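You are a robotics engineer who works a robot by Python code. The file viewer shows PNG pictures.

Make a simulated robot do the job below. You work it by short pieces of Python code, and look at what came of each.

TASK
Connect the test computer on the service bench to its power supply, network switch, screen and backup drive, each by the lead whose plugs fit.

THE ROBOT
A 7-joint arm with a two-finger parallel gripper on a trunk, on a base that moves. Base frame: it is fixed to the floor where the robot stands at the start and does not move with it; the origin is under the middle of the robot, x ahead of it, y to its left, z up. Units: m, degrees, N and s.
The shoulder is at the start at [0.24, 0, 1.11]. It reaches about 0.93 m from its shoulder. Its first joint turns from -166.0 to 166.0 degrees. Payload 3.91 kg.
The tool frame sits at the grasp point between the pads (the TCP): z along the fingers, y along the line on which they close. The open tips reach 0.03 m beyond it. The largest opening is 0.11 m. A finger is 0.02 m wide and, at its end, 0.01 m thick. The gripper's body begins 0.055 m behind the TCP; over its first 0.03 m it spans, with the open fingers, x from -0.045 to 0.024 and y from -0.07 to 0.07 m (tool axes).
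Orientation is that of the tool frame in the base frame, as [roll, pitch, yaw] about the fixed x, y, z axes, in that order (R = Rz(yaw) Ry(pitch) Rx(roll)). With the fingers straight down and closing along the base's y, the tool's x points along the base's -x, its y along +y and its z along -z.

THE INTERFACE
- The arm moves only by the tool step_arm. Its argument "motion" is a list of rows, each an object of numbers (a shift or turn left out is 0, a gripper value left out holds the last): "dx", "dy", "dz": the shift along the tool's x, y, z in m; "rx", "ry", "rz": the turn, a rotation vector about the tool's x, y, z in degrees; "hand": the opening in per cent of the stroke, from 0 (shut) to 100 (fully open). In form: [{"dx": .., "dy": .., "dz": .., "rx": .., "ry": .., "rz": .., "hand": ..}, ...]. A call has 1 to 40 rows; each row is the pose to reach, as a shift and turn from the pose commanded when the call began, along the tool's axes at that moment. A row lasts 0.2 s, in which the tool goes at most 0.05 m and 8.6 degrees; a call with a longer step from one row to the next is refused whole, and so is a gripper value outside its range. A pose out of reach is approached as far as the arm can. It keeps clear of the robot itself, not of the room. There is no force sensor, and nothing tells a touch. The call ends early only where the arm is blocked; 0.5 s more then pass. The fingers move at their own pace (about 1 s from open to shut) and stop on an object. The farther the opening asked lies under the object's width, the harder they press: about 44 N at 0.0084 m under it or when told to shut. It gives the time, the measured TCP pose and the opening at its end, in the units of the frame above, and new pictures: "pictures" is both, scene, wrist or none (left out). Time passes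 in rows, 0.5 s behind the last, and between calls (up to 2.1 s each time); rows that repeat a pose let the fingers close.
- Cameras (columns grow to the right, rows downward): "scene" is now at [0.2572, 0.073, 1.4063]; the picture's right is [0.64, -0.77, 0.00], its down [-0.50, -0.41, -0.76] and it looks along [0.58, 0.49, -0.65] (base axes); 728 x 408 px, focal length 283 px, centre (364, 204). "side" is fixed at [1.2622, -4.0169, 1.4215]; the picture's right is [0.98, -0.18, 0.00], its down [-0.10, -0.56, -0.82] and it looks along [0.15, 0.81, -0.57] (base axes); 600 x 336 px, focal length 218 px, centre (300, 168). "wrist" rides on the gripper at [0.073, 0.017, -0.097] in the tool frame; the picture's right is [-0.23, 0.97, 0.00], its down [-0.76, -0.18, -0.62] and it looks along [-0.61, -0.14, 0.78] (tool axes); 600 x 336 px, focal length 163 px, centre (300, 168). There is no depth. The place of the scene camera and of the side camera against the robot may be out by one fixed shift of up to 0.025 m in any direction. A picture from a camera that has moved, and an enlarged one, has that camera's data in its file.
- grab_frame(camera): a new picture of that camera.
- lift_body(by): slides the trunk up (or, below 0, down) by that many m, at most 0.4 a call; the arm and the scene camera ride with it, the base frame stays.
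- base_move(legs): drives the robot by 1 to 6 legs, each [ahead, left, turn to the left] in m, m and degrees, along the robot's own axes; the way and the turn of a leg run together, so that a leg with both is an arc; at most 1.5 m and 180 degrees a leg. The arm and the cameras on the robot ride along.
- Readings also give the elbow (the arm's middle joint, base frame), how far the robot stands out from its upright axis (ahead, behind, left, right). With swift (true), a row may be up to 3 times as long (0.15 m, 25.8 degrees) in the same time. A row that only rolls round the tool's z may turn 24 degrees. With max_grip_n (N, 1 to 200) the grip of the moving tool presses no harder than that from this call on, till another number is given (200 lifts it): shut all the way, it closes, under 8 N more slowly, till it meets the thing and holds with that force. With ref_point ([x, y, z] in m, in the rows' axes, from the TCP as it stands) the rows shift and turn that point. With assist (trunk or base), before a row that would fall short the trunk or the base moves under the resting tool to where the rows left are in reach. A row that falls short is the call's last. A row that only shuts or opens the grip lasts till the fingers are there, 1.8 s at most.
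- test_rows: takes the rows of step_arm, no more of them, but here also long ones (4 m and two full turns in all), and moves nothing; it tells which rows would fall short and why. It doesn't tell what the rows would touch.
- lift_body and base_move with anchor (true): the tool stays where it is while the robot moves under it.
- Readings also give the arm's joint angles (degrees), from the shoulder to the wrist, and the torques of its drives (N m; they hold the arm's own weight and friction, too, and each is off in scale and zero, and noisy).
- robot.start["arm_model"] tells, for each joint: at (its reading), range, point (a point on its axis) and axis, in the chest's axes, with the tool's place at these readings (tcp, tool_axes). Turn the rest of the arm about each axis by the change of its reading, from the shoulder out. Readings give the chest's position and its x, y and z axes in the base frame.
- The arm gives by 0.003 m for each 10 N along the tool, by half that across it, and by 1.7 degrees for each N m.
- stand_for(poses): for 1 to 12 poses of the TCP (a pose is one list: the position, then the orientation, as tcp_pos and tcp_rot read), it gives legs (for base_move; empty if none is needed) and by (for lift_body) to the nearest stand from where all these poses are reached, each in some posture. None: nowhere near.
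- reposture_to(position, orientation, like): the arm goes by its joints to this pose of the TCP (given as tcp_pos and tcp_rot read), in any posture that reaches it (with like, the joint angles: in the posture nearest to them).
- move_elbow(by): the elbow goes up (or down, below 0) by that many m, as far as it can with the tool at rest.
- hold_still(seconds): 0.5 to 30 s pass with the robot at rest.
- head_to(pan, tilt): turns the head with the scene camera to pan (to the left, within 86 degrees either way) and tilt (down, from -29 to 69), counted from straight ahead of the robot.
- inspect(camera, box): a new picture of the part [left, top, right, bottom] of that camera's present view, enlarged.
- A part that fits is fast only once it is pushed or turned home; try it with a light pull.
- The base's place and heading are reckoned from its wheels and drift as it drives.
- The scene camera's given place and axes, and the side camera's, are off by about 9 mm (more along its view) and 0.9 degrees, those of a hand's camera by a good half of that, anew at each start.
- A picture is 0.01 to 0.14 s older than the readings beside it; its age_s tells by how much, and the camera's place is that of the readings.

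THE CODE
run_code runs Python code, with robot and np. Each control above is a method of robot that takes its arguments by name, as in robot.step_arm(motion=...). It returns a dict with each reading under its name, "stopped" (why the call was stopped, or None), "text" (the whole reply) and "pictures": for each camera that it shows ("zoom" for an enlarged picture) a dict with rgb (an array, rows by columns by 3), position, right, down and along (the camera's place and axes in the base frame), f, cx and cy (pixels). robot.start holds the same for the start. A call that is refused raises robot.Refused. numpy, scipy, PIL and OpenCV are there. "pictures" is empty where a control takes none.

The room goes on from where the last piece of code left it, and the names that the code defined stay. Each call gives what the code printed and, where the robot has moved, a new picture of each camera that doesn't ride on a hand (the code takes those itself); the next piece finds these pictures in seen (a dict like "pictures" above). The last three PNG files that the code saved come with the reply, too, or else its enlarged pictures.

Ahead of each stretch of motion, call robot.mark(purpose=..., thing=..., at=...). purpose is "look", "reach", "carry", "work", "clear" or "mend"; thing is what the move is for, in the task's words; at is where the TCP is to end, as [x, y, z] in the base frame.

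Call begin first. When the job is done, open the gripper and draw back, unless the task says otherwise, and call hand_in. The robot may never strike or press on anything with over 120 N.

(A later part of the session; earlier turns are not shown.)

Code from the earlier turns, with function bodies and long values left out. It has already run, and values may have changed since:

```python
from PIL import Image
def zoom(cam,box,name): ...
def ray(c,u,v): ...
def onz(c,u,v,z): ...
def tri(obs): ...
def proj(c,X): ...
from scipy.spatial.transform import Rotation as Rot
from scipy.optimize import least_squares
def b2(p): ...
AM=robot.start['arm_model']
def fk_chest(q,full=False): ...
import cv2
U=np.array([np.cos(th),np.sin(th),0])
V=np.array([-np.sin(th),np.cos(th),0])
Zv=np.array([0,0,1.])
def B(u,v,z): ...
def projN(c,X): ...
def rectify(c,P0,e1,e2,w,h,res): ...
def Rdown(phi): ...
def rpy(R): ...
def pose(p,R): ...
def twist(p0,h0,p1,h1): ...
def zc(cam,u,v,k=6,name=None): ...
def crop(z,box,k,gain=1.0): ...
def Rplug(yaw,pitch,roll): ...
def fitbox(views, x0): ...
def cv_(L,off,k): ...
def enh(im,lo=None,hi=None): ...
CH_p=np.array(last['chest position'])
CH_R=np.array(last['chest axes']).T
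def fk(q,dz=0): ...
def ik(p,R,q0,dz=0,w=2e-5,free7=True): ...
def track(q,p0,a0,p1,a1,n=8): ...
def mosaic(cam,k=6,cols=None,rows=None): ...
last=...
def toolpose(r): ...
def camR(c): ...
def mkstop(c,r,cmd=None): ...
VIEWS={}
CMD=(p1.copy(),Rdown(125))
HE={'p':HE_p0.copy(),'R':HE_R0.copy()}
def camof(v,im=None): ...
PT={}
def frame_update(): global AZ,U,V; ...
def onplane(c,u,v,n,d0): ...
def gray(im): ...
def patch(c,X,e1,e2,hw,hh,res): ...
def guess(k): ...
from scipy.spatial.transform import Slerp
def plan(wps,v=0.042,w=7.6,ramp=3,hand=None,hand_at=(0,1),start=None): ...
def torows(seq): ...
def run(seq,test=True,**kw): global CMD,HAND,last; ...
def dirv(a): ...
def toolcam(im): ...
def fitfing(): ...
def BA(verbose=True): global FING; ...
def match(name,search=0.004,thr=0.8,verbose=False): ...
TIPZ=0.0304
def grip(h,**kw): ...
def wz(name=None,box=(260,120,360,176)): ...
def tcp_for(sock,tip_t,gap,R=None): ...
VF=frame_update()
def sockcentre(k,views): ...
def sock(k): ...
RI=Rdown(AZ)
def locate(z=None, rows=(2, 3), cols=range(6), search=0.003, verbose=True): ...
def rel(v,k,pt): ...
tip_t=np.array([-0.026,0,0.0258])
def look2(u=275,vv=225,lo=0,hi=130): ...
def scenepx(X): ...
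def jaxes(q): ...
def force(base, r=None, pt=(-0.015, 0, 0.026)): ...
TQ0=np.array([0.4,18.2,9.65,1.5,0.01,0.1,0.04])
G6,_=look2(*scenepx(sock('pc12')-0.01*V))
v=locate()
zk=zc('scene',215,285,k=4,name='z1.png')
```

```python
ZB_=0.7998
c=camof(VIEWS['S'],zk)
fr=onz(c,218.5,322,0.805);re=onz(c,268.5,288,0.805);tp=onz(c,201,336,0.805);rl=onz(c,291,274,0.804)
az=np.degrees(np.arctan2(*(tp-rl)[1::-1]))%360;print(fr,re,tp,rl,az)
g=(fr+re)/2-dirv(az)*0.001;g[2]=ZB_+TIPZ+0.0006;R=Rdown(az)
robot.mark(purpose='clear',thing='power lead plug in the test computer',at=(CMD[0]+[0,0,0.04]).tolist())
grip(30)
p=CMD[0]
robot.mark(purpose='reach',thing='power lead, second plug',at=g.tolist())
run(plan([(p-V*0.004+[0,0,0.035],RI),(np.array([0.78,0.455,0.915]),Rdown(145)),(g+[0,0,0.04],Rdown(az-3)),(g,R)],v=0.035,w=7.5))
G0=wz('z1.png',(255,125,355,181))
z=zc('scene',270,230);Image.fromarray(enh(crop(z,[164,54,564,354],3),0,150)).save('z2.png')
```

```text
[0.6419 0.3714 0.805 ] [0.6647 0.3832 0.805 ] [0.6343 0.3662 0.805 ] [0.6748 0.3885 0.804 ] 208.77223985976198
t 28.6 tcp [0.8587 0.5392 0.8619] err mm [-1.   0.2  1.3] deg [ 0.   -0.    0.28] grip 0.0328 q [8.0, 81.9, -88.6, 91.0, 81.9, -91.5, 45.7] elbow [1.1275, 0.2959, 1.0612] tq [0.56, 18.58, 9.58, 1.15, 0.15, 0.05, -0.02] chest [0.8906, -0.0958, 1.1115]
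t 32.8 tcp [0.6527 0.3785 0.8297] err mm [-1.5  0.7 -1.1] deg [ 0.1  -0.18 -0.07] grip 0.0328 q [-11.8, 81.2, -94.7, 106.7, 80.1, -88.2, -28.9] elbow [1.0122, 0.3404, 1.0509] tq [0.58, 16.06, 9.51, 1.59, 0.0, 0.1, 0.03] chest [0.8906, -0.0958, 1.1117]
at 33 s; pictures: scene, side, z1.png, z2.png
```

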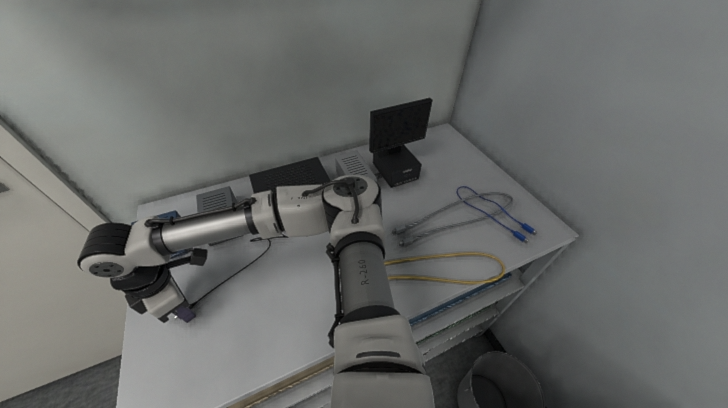

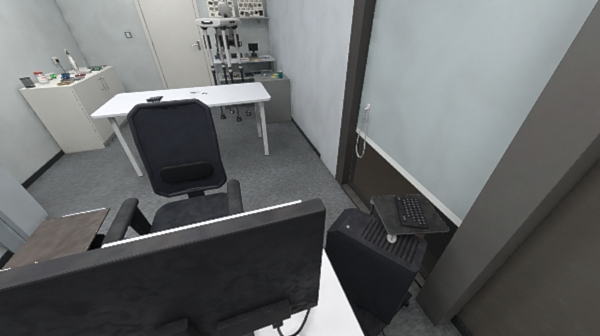

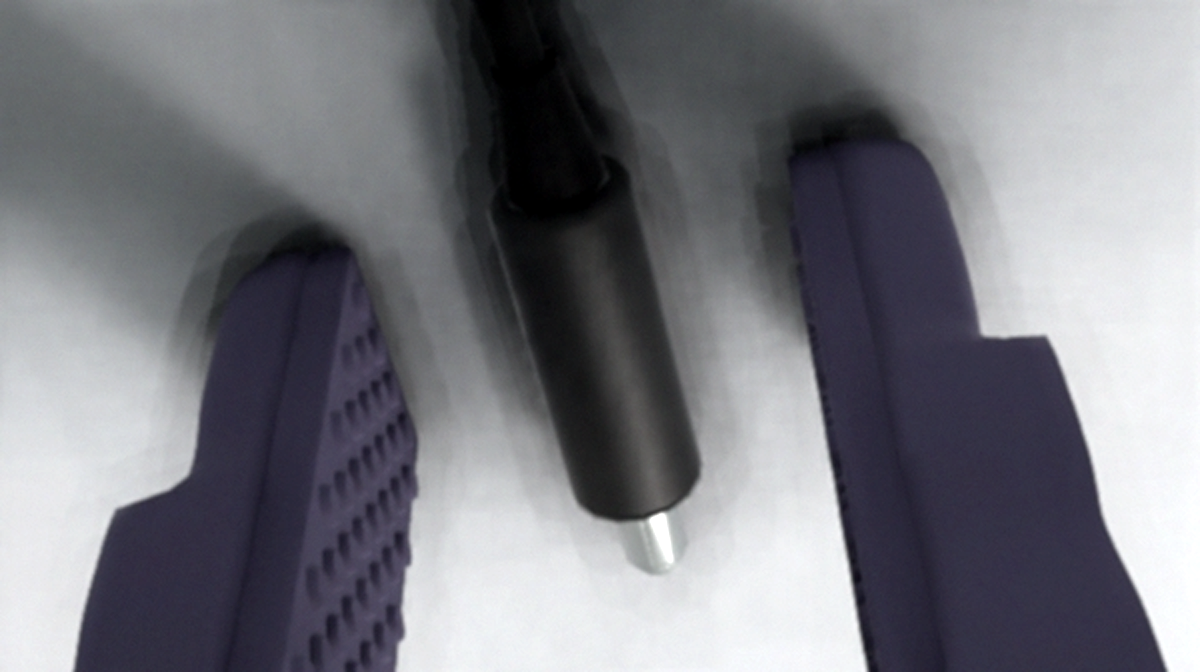

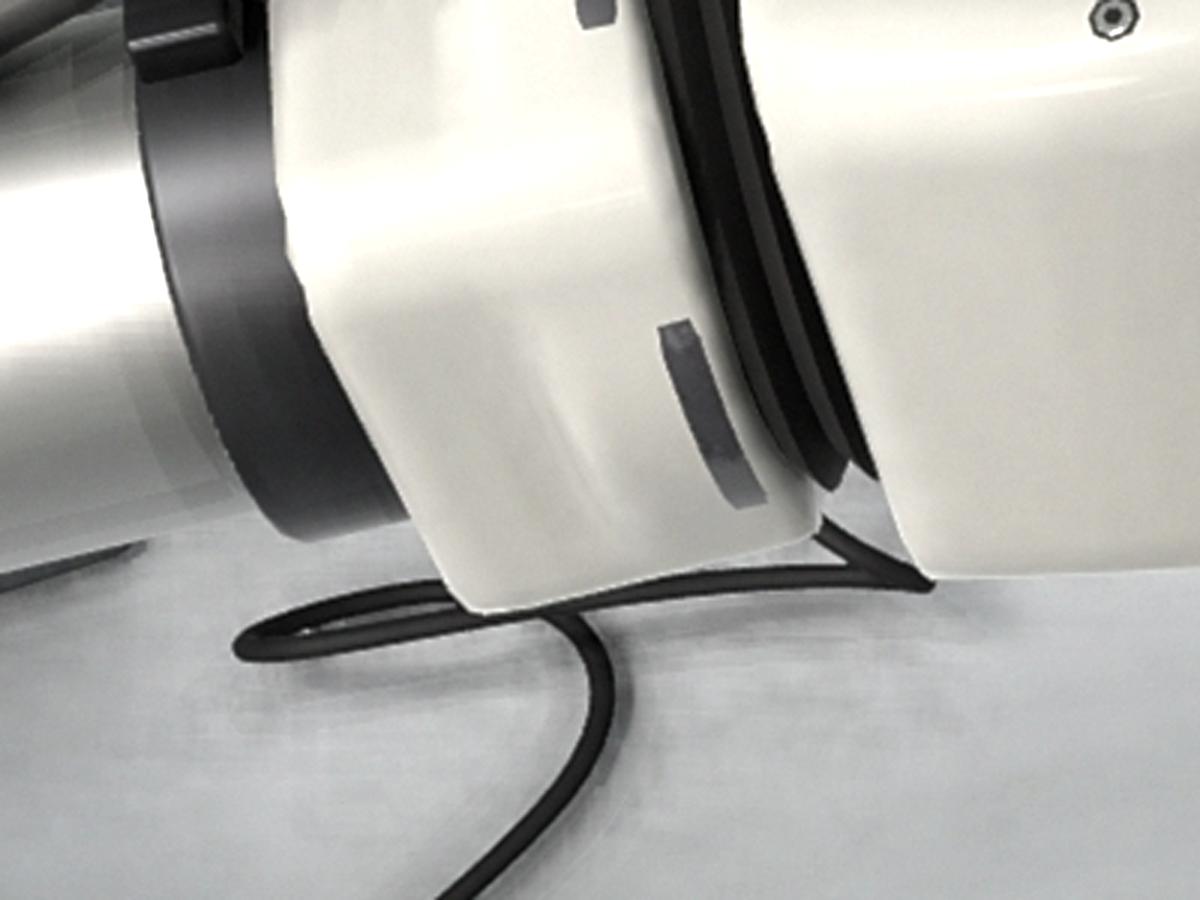

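```python
grip(0)
vg=locate(rows=(1,2,3),cols=range(0,3));zt=vg['p'][2]-0.8051;print('z_t',zt)
G1=wz(None,(255,125,355,181))
tc=toolcam(G0);print([(onz(tc,u/2,v_/2,zt)*1e3) for u,v_ in [(576,498),(701,470),(663,575)]])
tip_t=np.array([-0.0255,0,zt])
def tcp_for(k,tip_t,gap,R=None):
    R=RI if R is None else R
    return sock(k)-V*gap-R@np.array(tip_t)
pre=tcp_for('ps',tip_t,0.004)+U*0.0007
p=CMD[0]
robot.mark(purpose='carry',thing='power lead plug to the power supply',at=pre.tolist())
run(plan([(p+[0.005,0,0.025],Rdown(200)),(np.array([0.735,0.39,0.875]),Rdown(135)),(pre-V*0.04+[0,0,0.004],Rdown(AZ+2)),(pre,RI)],v=0.035,w=7.5))
TQ0=np.array(last['joint torques'])
v=locate();print(rel(v,'ps',tip_t)*1e3)
G2,_=look2(*scenepx(sock('ps')-0.01*V))
Image.fromarray(np.hstack([enh(crop(G1,[200,0,420,336],3),0,160),enh(crop(wz(None,(255,125,355,181)),[200,0,420,336],3),0,160)])).save('z2.png')
```

```text
t 33.8 tcp [0.6527 0.3784 0.8298] err mm [-1.5  0.6 -1. ] deg [ 0.1  -0.18 -0.07] grip 0.0094 q [-11.8, 81.1, -94.7, 106.7, 80.1, -88.3, -28.9] elbow [1.0122, 0.3404, 1.0509] tq [0.22, 16.46, 9.33, 1.47, 0.08, 0.09, 0.02] chest [0.8906, -0.0958, 1.1117]
locate n 5 rms 0.29 p-cmd UVZ mm [-0.74  1.14 -0.19] rot UVZ [-0.   -0.06 -0.14]
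z_t 0.025512217907186163
[array([-14.7943,  -4.6912,  25.5122]), array([-14.2542,   5.829 ,  25.5122]), array([-24.5427,   0.6586,  25.5122])]
t 37.8 tcp [0.7375 0.5072 0.8627] err mm [ 0.8 -1.   1.9] deg [0.18 0.13 0.18] grip 0.0094 q [-5.1, 80.9, -87.0, 90.9, 80.8, -92.9, 58.4] elbow [1.0539, 0.3305, 1.0523] tq [0.29, 18.83, 9.43, 1.75, 0.02, 0.14, -0.01] chest [0.8899, -0.0946, 1.1082]
locate n 14 rms 0.53 p-cmd UVZ mm [-0.16 -0.35  0.53] rot UVZ [0.14 0.16 0.17]
[ 0.3971 -4.2853  0.5902]
at 38 s; pictures: scene, side, z1.png, z2.png
```

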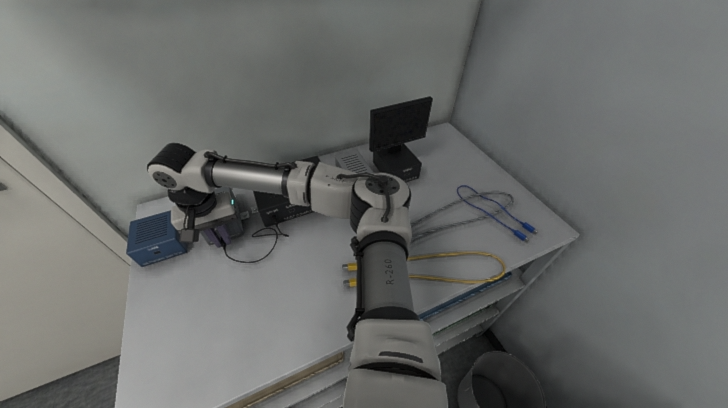

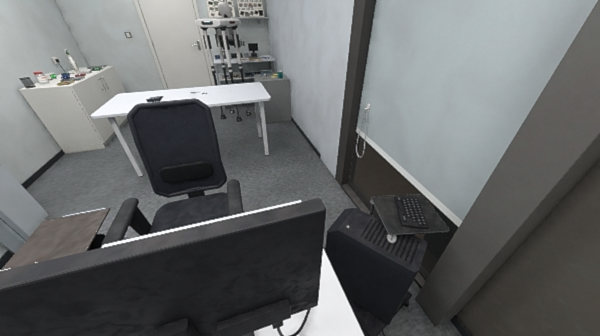

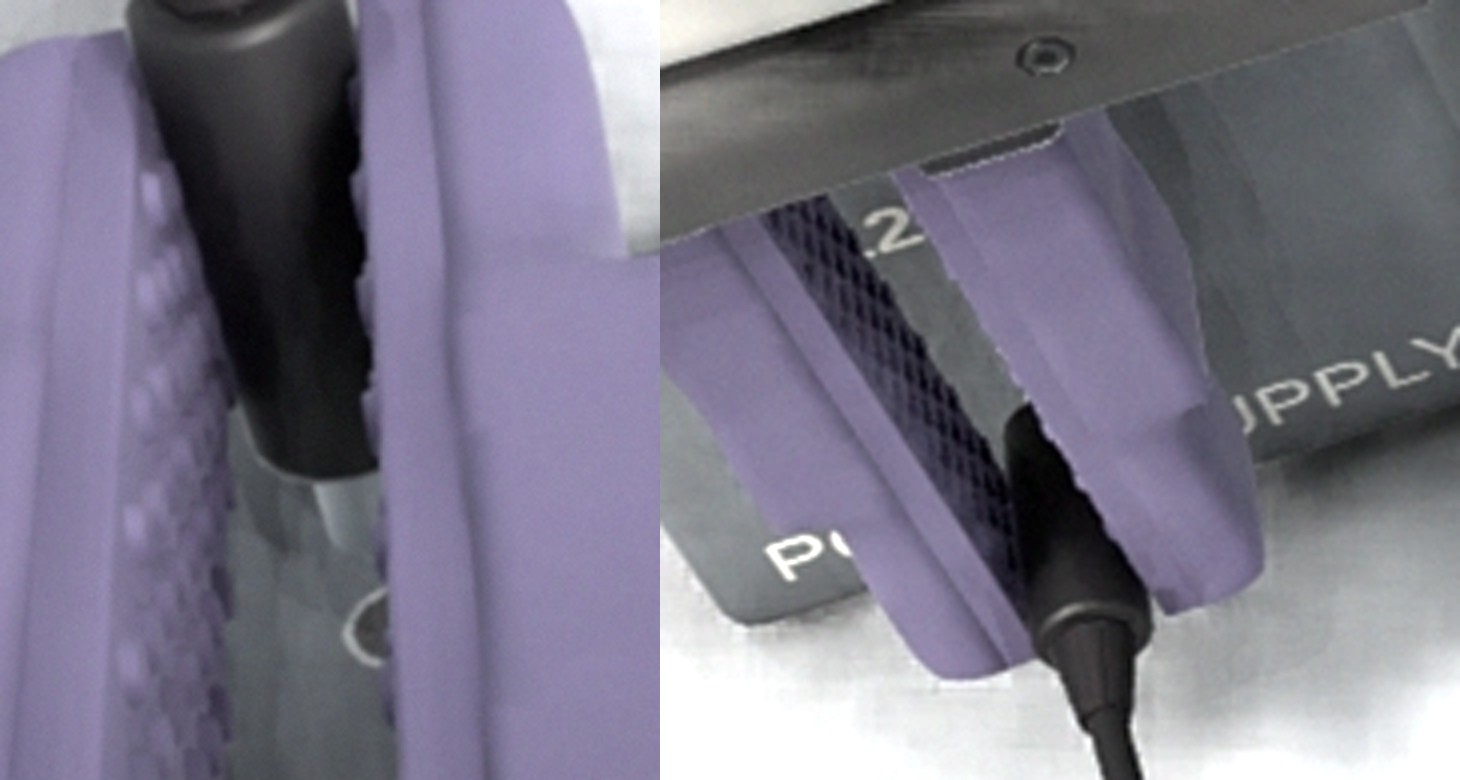

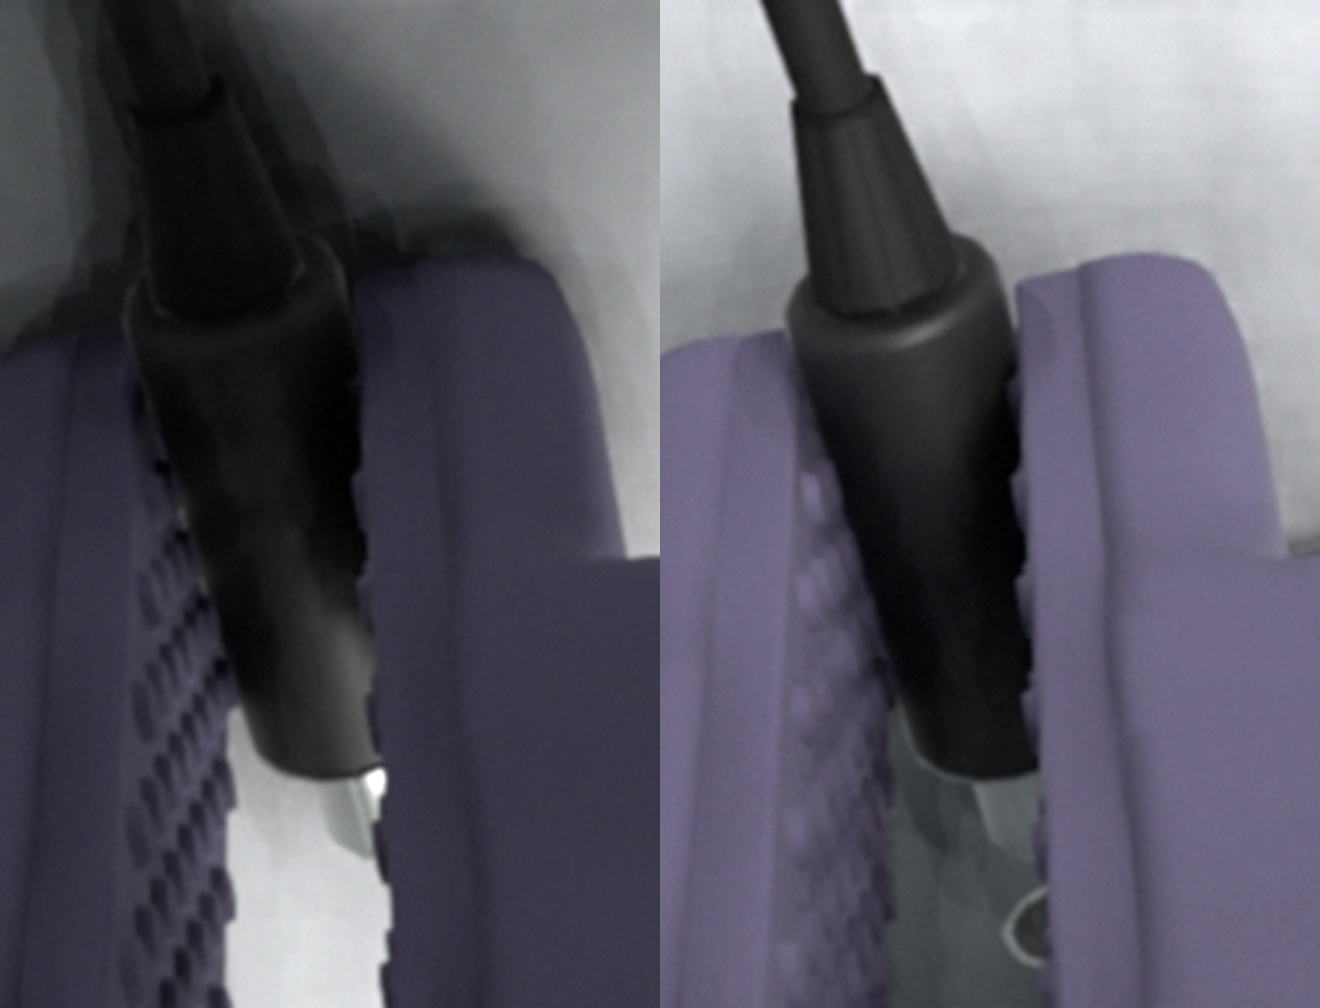

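```python
def addview(name,v):
    v['p0']=np.mean(v['raw'],0);VIEWS[name]=v;match(name,search=0.002,thr=0.9);BA(False)
    global VF,RI
    VF=frame_update();RI=Rdown(AZ)
    e=np.array([proj(camof(v),PT[k])-o[0] for k,o in v['obs'].items() if k in PT]);print('added',name,len(e),'rms %.2f'%np.sqrt((e**2).mean()),'AZ',round(AZ,2),'HE',HE['p']*1e3)
addview('M5',v)
e=rel(v,'ps',tip_t);print(e*1e3,sock('ps'))
def insert(k,e,depth,over=0.006,R=None):
    R=CMD[1] if R is None else R
    a=CMD[0]-e[0]*U-e[2]*Zv
    tgt=a+V*(depth-e[1]+over)
    return run(plan([(a+V*max(-e[1]-0.0015,0.0005),R),(tgt,R)],v=0.0035,ramp=1))
robot.mark(purpose='work',thing='power lead plug into the power supply',at=(CMD[0]+V*0.016).tolist())
insert('ps',e,0.0115);print(force(TQ0))
v=locate();print(rel(v,'ps',tip_t)*1e3)
G2,_=look2(*scenepx(sock('ps')-0.01*V))
```

```text
added M5 13 rms 0.18 AZ 97.58 HE [  81.7952   16.6462 -100.6767]
[ 0.5746 -4.5381  0.8637] [0.7321 0.5375 0.8352]
t 39.5 tcp [0.7354 0.5244 0.861 ] err mm [ 2.1 -5.6  1. ] deg [-0.38 -0.15  0.28] grip 0.0094 q [-7.4, 80.9, -87.1, 85.7, 81.1, -92.5, 55.5] elbow [1.0403, 0.336, 1.0592] tq [-0.16, 21.25, 11.28, -1.23, -2.05, 2.26, -0.06] chest [0.891, -0.0973, 1.1118]
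[-2.6 12.7 -1.2]
locate n 7 rms 0.45 p-cmd UVZ mm [-0.26 -5.41  1.07] rot UVZ [-0.39 -0.11  0.41]
[-0.2926 12.3315  0.1112]
at 39 s; pictures: scene, side, z1.png
```

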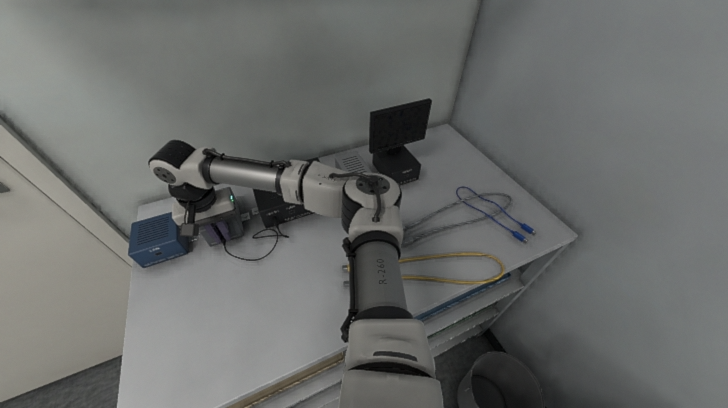

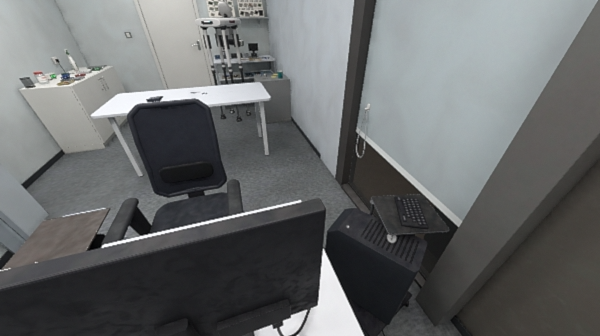

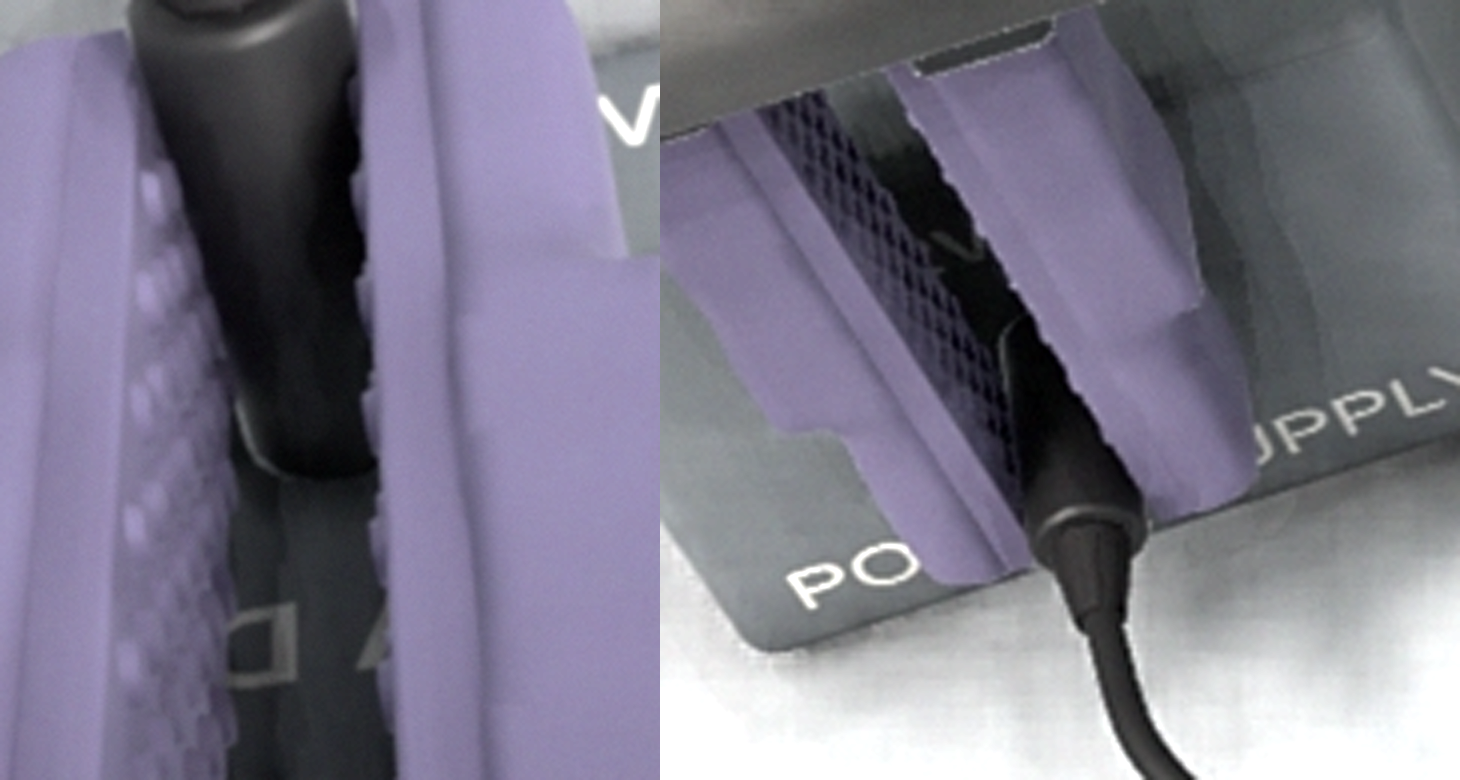

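```python
def pull(k,v,tip_t,TQ,extra=0.0012):
    d0=rel(v,k,tip_t);lag=(CMD[0]-v['p'])@V
    run(plan([(CMD[0]-V*(lag+extra),CMD[1])],v=0.004,ramp=1));print('force',force(TQ))
    v2=locate();print('before',d0*1e3,'after',rel(v2,k,tip_t)*1e3);return v2
v=pull('ps',v,tip_t,TQ0)
cs=camof(VIEWS['S']);c1=camof(VIEWS['M1']);c2=camof(VIEWS['M2'])
def around(c,X,half=0.035,size=600):
    uv=proj(c,X);hp=c['f']/((X-c['position'])@c['along'])*half;k=size/(2*hp)
    A=np.array([[k,0,size/2-k*(uv[0]-.5)-.5],[0,k,size/2-k*(uv[1]-.5)-.5]])
    out=dict(c);out['rgb']=cv2.warpAffine(c['rgb'],A,(size,size),flags=cv2.INTER_CUBIC);out['f']=c['f']*k
    out['cx']=size/2+k*(c['cx']-uv[0]);out['cy']=size/2+k*(c['cy']-uv[1]);return out
Y1=np.array([1.012,0.373,0.807]);Y2=np.array([1.006,0.335,0.807])
Image.fromarray(np.vstack([np.hstack([enh(around(c,Y)['rgb']) for c in (cs,c1,c2)]) for Y in (Y1,Y2)])).save('z1.png')
```

```text
t 40.1 tcp [0.7355 0.524  0.8607] err mm [1.4 0.6 0.7] deg [0.38 0.15 0.18] grip 0.0094 q [-6.7, 80.8, -87.1, 87.0, 80.4, -92.2, 56.2] elbow [1.0447, 0.3348, 1.055] tq [-0.29, 17.39, 8.45, 1.95, 0.45, 0.09, 0.01] chest [0.89, -0.0952, 1.1126]
force [-0.8 -1.5 -2.3]
locate n 14 rms 0.47 p-cmd UVZ mm [0.02 0.29 1.03] rot UVZ [0.28 0.04 0.12]
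before [-0.2926 12.3315  0.1112] after [ 0.0466 11.719   0.3661]
at 40 s; pictures: scene, side, z1.png
```

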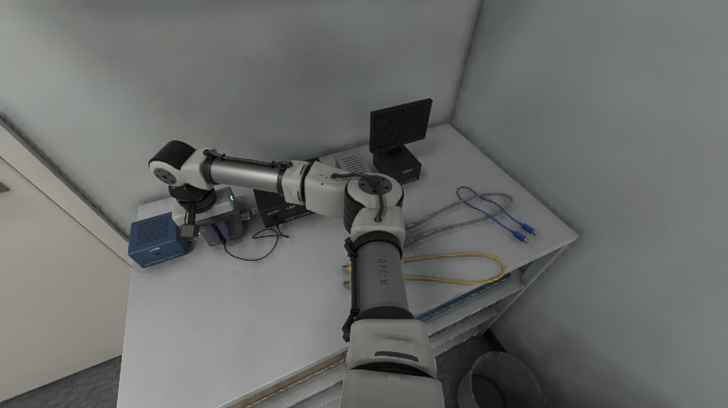

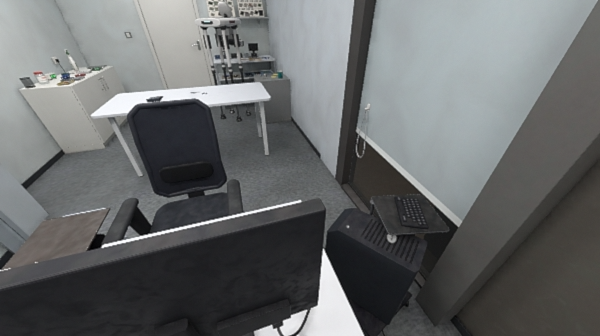

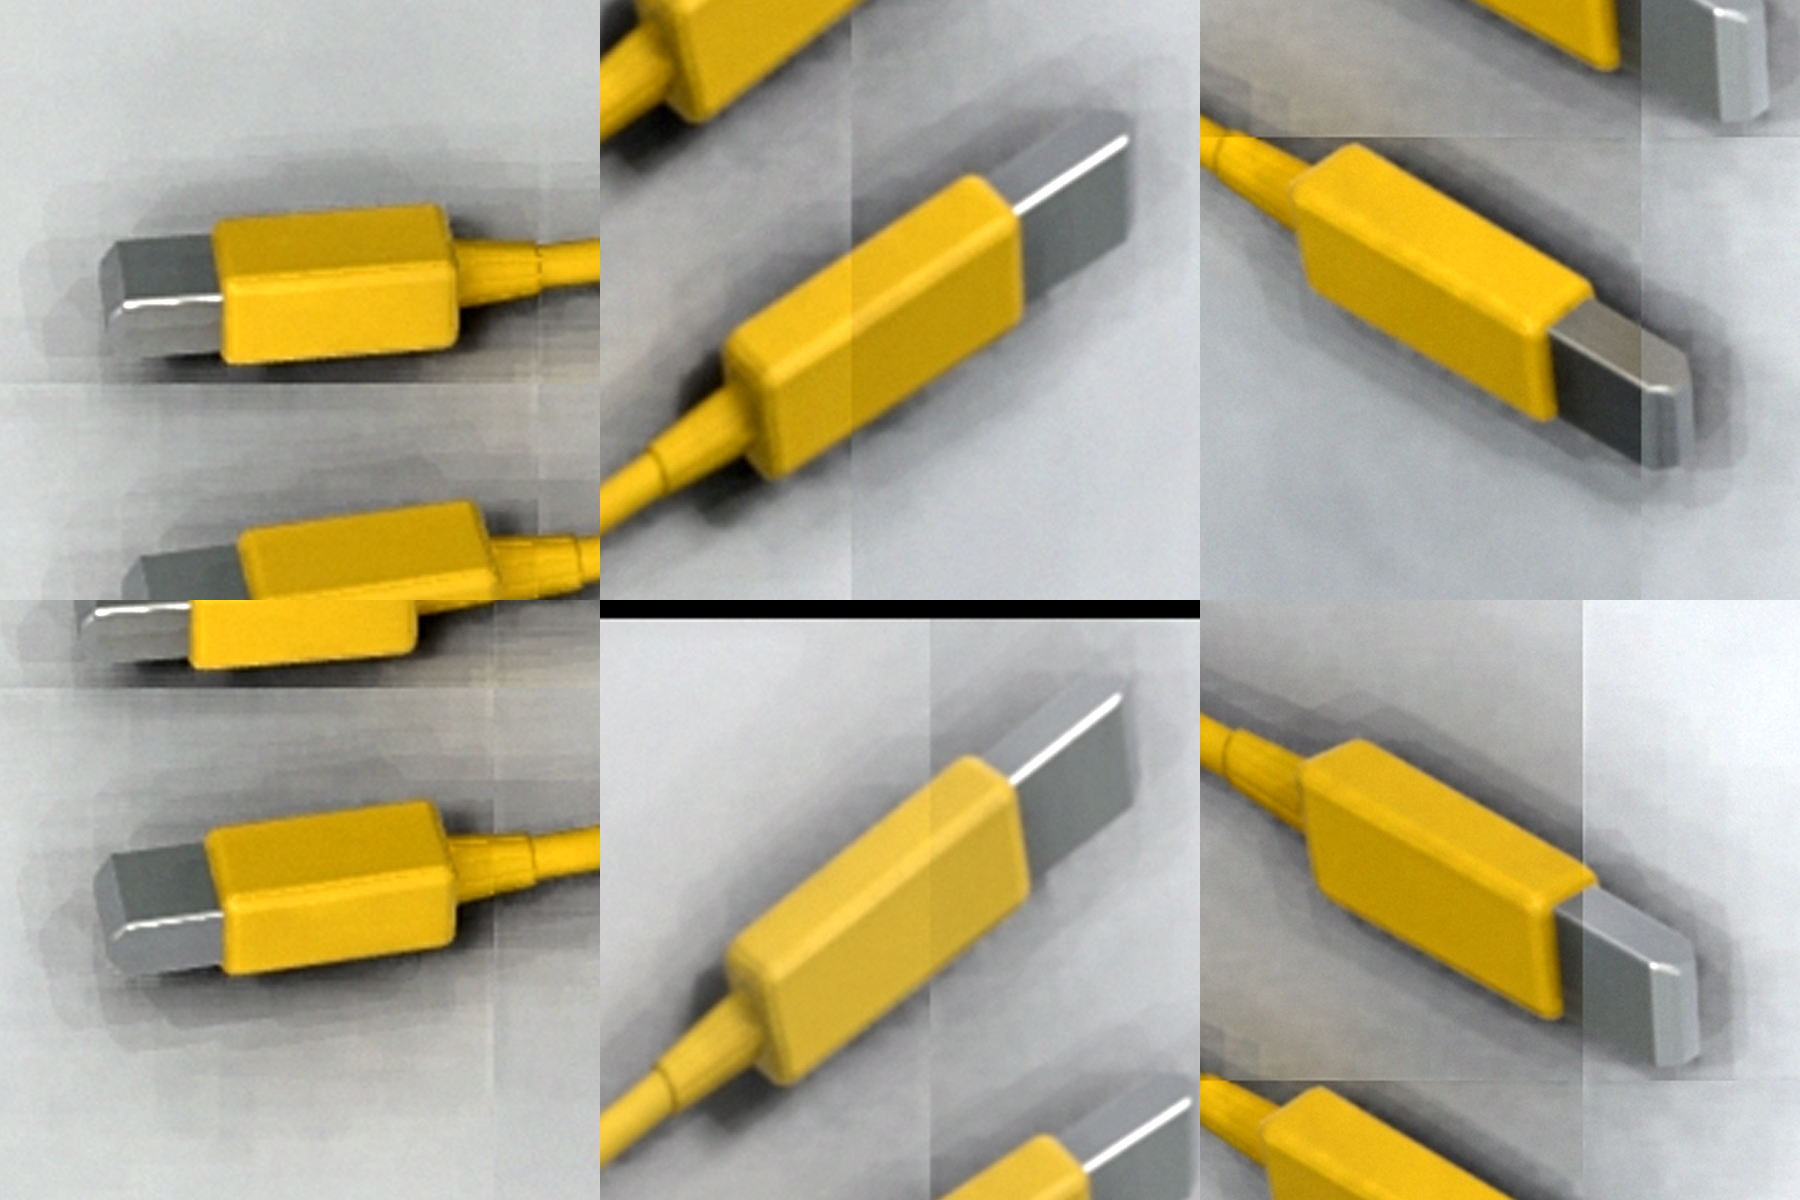

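```python
G3=wz(None,(255,135,355,191))
Image.fromarray(np.hstack([enh(crop(g_,[200,40,420,300],3),0,130) for g_ in (G6,G2,G3)])).save('z2.png')
print({k:np.round(proj(camof(v),PT[k])-o[0],1).tolist() for k,o in v['obs'].items() if k in PT})
from scipy.spatial import ConvexHull
_sph=np.array([[np.cos(a)*np.cos(b),np.sin(a)*np.cos(b),np.sin(b)] for a in np.linspace(0,np.pi/2,4) for b in np.linspace(0,np.pi/2,4)])
_sg=np.array([[i,j,k] for i in(-1,1) for j in(-1,1) for k in(-1,1)])
def rbox(L,w,h,r): return (_sg[:,None,:]*(np.array([L,w,h])/2-r+_sph[None]*r)).reshape(-1,3)
_c=np.linspace(0,2*np.pi,20,endpoint=False)
def ring(x,r): return np.stack([np.full(20,x),r*np.cos(_c),r*np.sin(_c)],1)
def parts(D):
    L=D['L'];body=rbox(L,D['w'],D['h'],D['r'])
    cone=np.vstack([ring(-L/2,D['c0']),ring(-L/2-D['cl'],D['c1'])])
    tw,th_,tl,ch=D['tw']/2,D['th']/2,D['tl'],D['ch']
    tip=np.array([[x,a*(tw-k),b*(th_-k)] for x,k in((L/2,0),(L/2+tl-1.6*ch,0),(L/2+tl,ch)) for a in(-1,1) for b in(-1,1)])
    return body,cone,tip
def sdist(pts,uv):
    e=ConvexHull(uv).equations;return (pts@e[:,:2].T+e[:,2]).max(1)
def contour(c,col):
    im=cv2.GaussianBlur(c['rgb'].astype(np.float32),(0,0),1.0);Y=im.mean(2)
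    ch=(im[...,0]+im[...,1])/2-im[...,2] if col=='y' else im[...,2]-(im[...,0]+im[...,1])/2
    mx=cv2.dilate(ch,np.ones((21,21)));m=((ch>0.5*mx)&(mx>np.percentile(ch,99.5)*0.35)).astype(np.uint8)
    cn,_=cv2.findContours(m,cv2.RETR_EXTERNAL,cv2.CHAIN_APPROX_NONE)
    out=[]
    for k in cn:
        if len(k)<100: continue
        k=k[:,0].astype(float)+.5;t=np.roll(k,-3,0)-np.roll(k,3,0);n=np.stack([-t[:,1],t[:,0]],1);n/=np.linalg.norm(n,axis=1)[:,None]+1e-9
        out.append((k+0.5*n)[::3])
    return np.vstack(out)
def draw(c,pose_,D,col=(255,0,0),base=None):
    im=(enh(c['rgb']) if base is None else base).copy();C,R=pose_
    for P in parts(D):
        uv=projN(c,C+P@R.T);h=ConvexHull(uv).vertices
        cv2.polylines(im,[np.round((uv[h]-.5)*16).astype(np.int32)],True,col,1,cv2.LINE_AA,4)
    return im
def fitsil(cams,col,x0,D,free=(),prior=None,its=(25,10,5)):
    D=dict(D);x=np.r_[x0,[D[k] for k in free]];cn=[contour(c,col) for c in cams]
    def un(x): return x[:3],Rplug(*x[3:6]),{**D,**dict(zip(free,x[6:]))}
    for gate in its:
        C,R,Dx=un(x);sel=[]
        for c,pts in zip(cams,cn):
            b,co,tp=[projN(c,C+P@R.T) for P in parts(Dx)]
            d=np.minimum(sdist(pts,b),sdist(pts,co))
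            end=projN(c,C+np.vstack([ring(-Dx['L']/2-Dx['cl']+0.001,0.004),ring(-Dx['L']/2-Dx['cl']-0.02,0.006)])@R.T)
            seesfront=(c['position']-C-R[:,0]*Dx['L']/2)@R[:,0]>0
            ok=(np.abs(d)<gate)&(sdist(pts,end)>0)
            if seesfront: ok&=sdist(pts,tp)>4
            if 'mask' in c: ok&=c['mask'][np.clip(pts[:,1].astype(int),0,c['mask'].shape[0]-1),np.clip(pts[:,0].astype(int),0,c['mask'].shape[1]-1)]
            sel.append(pts[ok])
        def res(x):
            C,R,Dx=un(x);out=[]
            for c,pts in zip(cams,sel):
                b,co,tp=[projN(c,C+P@R.T) for P in parts(Dx)]
                out.append(np.minimum(sdist(pts,b),sdist(pts,co)))
            if prior is not None: out.append(prior(x))
            return np.concatenate(out)
        s=least_squares(res,x,x_scale=np.r_[[1e-3]*3,[2]*3,[1e-3]*len(free)],loss='soft_l1',diff_step=None);x=s.x
    return x,un(x),np.sqrt((s.fun**2).mean())
DY=dict(L=.029,w=.0145,h=.0125,r=.0015,c0=.004,c1=.003,cl=.010,tw=.0117,th=.0082,tl=.014,ch=.0012)
ims=[];FY=[]
for Y,yaw in ((Y1,171),(Y2,175)):
    cams=[around(c,Y) for c in (cs,c1,c2)]
    x,(C,R,Dx),rms=fitsil(cams,'y',np.r_[Y,yaw,-3,24],DY,free=('L','w','h','r','c0','c1'),its=(40,20,8,5));print(x,rms);FY.append(x)
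    ims.append(np.hstack([draw(c,(C,R),Dx) for c in cams]))
Image.fromarray(np.vstack(ims)).save('z1.png')
```

```text
{'swL': [0.3, 0.0], 'sw': [-0.0, -0.1], 'swT1': [-0.1, 0.2], 'swT2': [0.1, -0.0], 'pc12L': [-0.1, -0.1], 'pcLANL': [-0.1, 0.0], 'pcVIDL': [-0.0, -0.0], 'pcUSBL': [0.1, -0.0], 'pcT2': [-0.0, 0.0], 'pcT3': [-0.0, 0.0], 'dr': [0.1, 0.1], 'swFL': [-0.7, 0.8], 'swFR': [2.2, -0.1], 'swBL': [0.1, -0.4]}
[  1.0162   0.3728   0.809  171.1059  -4.6764  23.0029   0.0277   0.0138   0.0122   0.002    0.0039   0.0028] 0.5456102760520987
[  1.0096   0.3346   0.809  174.8751  -5.8959  19.1818   0.0277   0.0137   0.0122   0.0019   0.0039   0.0028] 0.5415909293781128
at 40 s; pictures: z2.png, z1.png
```

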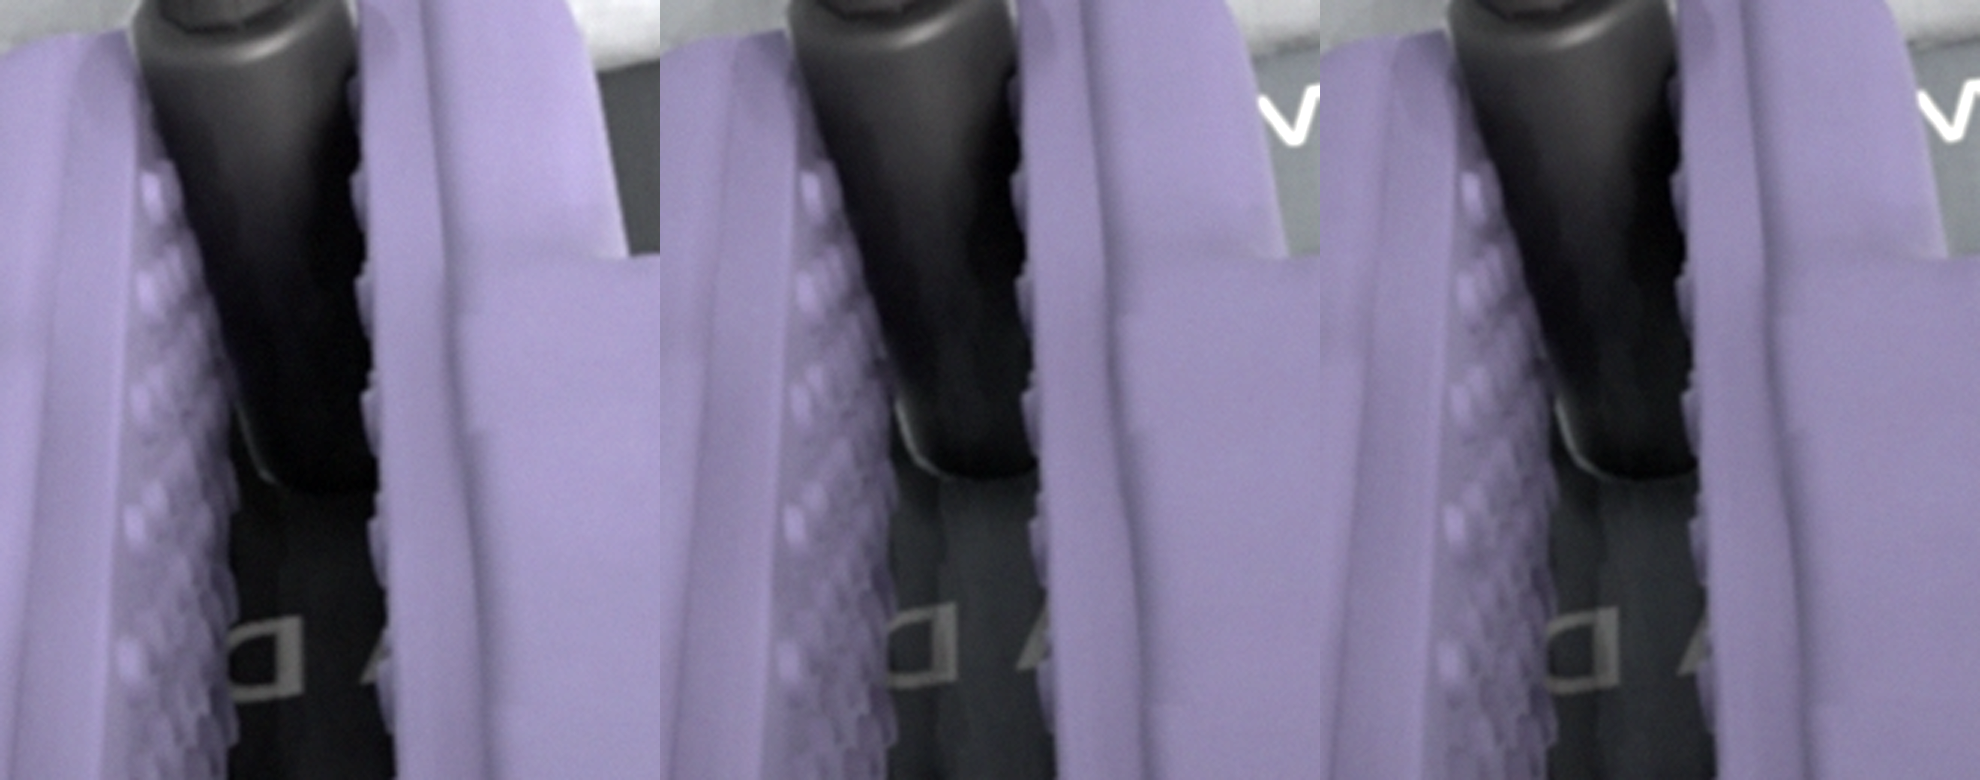

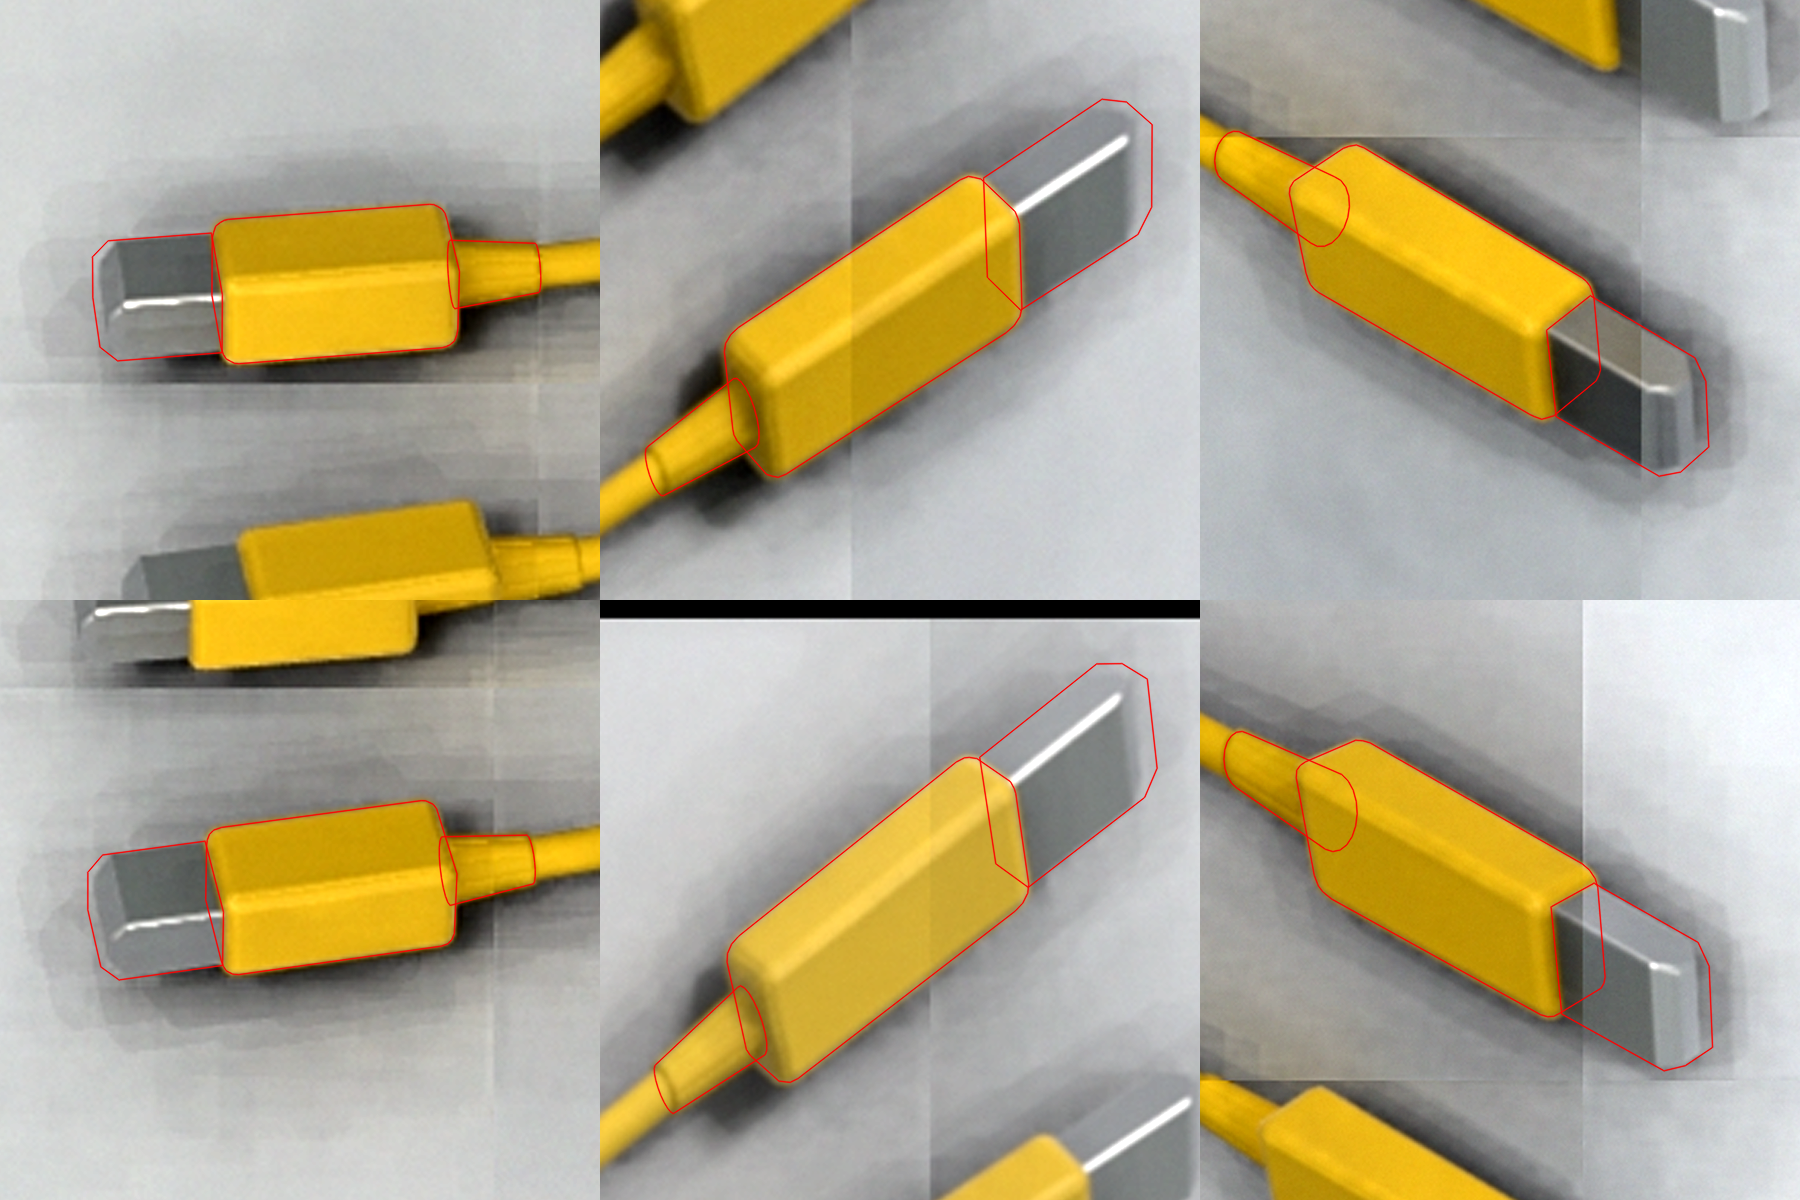

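```python
DY.update(L=.028,w=.0139,h=.0123,r=.002,c0=.0039,c1=.0028,cl=.0097,tl=.013,ch=.0015)
FLIP=np.diag([-1.,1,-1])
def lowest(p,R,w):
    # lowest point of the fingers
    out=[]
    for sx in(-1,1):
        for sy in(-1,1):
            out.append((p+R@np.array([sx*0.0095,sy*(w/2+0.0007),TIPZ]))[2])
            out.append((p+R@np.array([sx*0.0095,sy*(w/2+0.0068),TIPZ-0.0035]))[2]-0.0035)
    return min(out)
x=FY[0];Rp=Rplug(*x[3:6]);R=Rp@FLIP
g=x[:3]-R@np.array([-0.001,0,0.0283]);print(g,lowest(g,R,0.021),lowest(g,R,0.014))
robot.mark(purpose='clear',thing='power lead plug in the power supply',at=(CMD[0]+[0,0,0.04]).tolist())
grip(21)
p=CMD[0];hov=g-R[:,2]*0.022
robot.mark(purpose='reach',thing='network lead plug',at=g.tolist())
mid=Slerp([0,1],Rot.from_matrix([RI,R]))(0.55).as_matrix()
run(plan([(p-V*0.004+[0,0,0.035],RI),(np.array([0.88,0.44,0.92]),mid),(g-R[:,2]*0.05,R),(hov,R)],v=0.04,w=7.5,hand=19.5,hand_at=(.3,.5)))
def inhand(D,col,x0,box=(255,120,355,176),prior=None,its=(30,12,6),name='z1.png',z=None,maskf=True):
    # plug pose in the tool frame; x0 = centre, yaw, pitch, roll of the plug in the flipped tool frame
    z=wz(None,box) if z is None else z
    c=toolcam(z);c['rgb']=cv2.resize(z['rgb'],None,fx=2,fy=2,interpolation=cv2.INTER_CUBIC);c['f']*=2;c['cx']*=2;c['cy']*=2
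    for k in('position','right','down','along'): c[k]=FLIP@c[k]
    im=c['rgb'].astype(np.float32);fing=cv2.GaussianBlur(np.minimum(im[...,0],im[...,2])-im[...,1],(0,0),3)>2.0
    if maskf: c['mask']=cv2.dilate(fing.astype(np.uint8),np.ones((17,17)))==0
    x,(C,R,Dx),rms=fitsil([c],col,np.array(x0,float),D,prior=prior,its=its)
    Image.fromarray(draw(c,(C,R),Dx)).save(name);print('inhand',np.round(x[:3]*1e3,2),np.round(x[3:],2),'rms %.2f'%rms)
    return x,c
xh,_=inhand(DY,'y',[0.001,0,-0.0503,0,0,0],box=(255,108,355,164))
```

```text
[1.021  0.3833 0.8349] 0.7991705672673037 0.8005337389451989
t 40.6 tcp [0.7343 0.5237 0.8584] err mm [ 0.2  0.3 -1.6] deg [-0.13  0.18  0.18] grip 0.0234 q [-6.8, 80.6, -87.1, 86.8, 80.7, -92.2, 56.1] elbow [1.0447, 0.3319, 1.0556] tq [0.21, 18.91, 9.53, 1.32, 0.18, -0.03, -0.03] chest [0.8901, -0.0955, 1.1126]
t 44.1 tcp [1.0235 0.3907 0.855 ] err mm [-0.5 -0.8 -0. ] deg [ 0.01  0.02 -0.21] grip 0.0216 q [36.8, 85.1, -96.2, 105.2, 103.8, -97.2, -41.9] elbow [1.2531, 0.1694, 1.079] tq [0.43, 16.35, 9.37, 1.07, 0.42, -0.13, 0.03] chest [0.8907, -0.0961, 1.1122]
inhand [ -0.61  -0.4  -50.28] [ 0.08  2.29 -0.41] rms 0.90
at 44 s; pictures: scene, side, z1.png
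```

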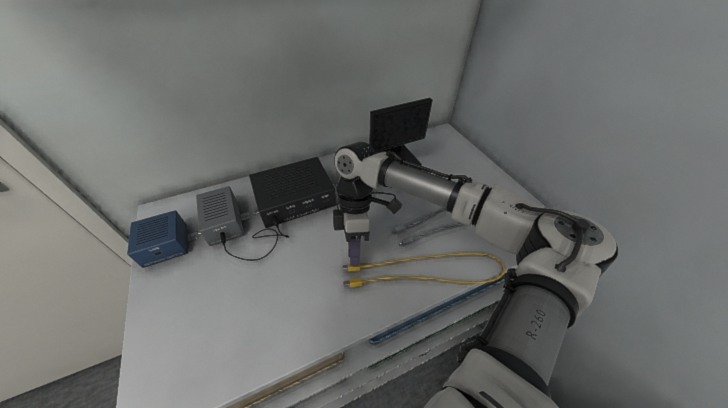

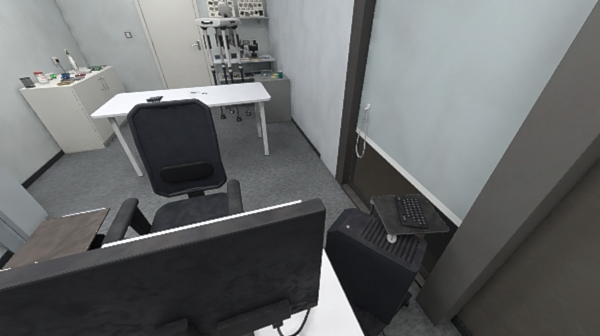

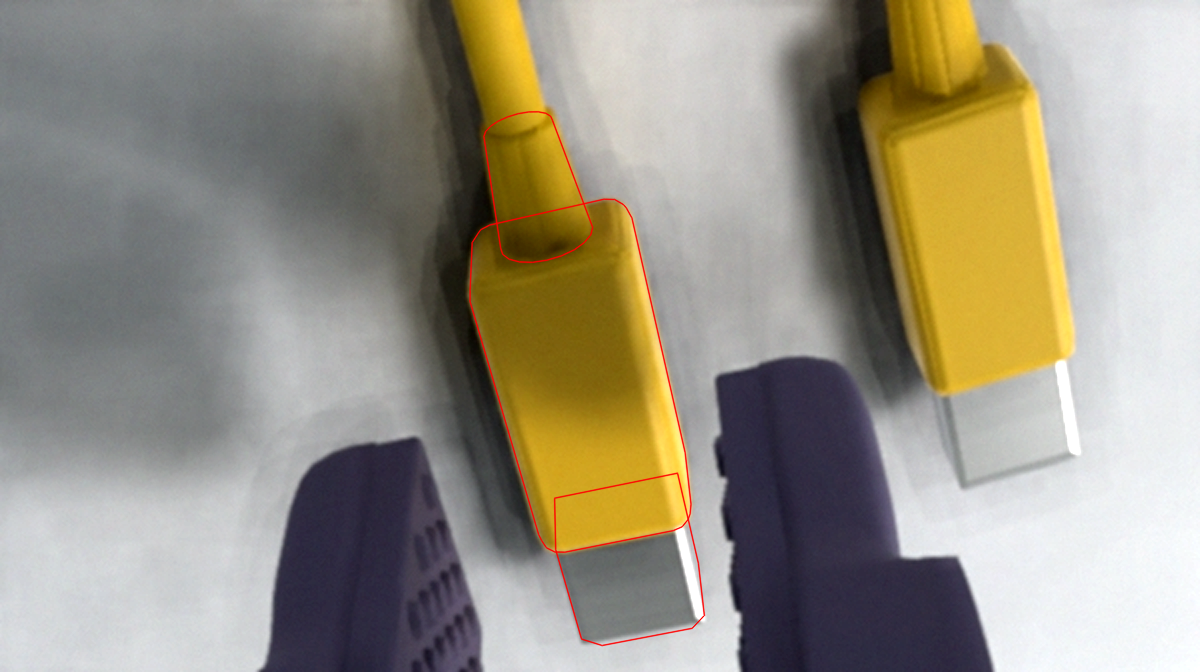

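```python
R=CMD[1]
g=CMD[0]+R@np.array([0.0014,-0.0004,0.022])
run(plan([(g-R[:,2]*0.001,R)],v=0.012,ramp=2)+[(g,R,0.)])
if last['grip_width']>0.016: grip(0)
G1=wz(None,(255,120,355,176))
xh,_=inhand(DY,'y',[0.001,0,-0.0283,0,0,0],z=G1)
```

```text
t 45.3 tcp [1.0241 0.3831 0.8355] err mm [ 1.7 -0.3  0.9] deg [ 0.09 -0.09 -0.21] grip 0.0127 q [37.7, 83.4, -97.9, 106.2, 101.6, -96.0, -41.8] elbow [1.2529, 0.1611, 1.0658] tq [0.27, 15.76, 7.93, 1.3, 0.44, -0.19, 0.0] chest [0.8907, -0.0961, 1.1121]
inhand [  2.3    0.02 -30.06] [-0.04 -0.04 -0.9 ] rms 1.60
at 45 s; pictures: scene, side, z1.png
```

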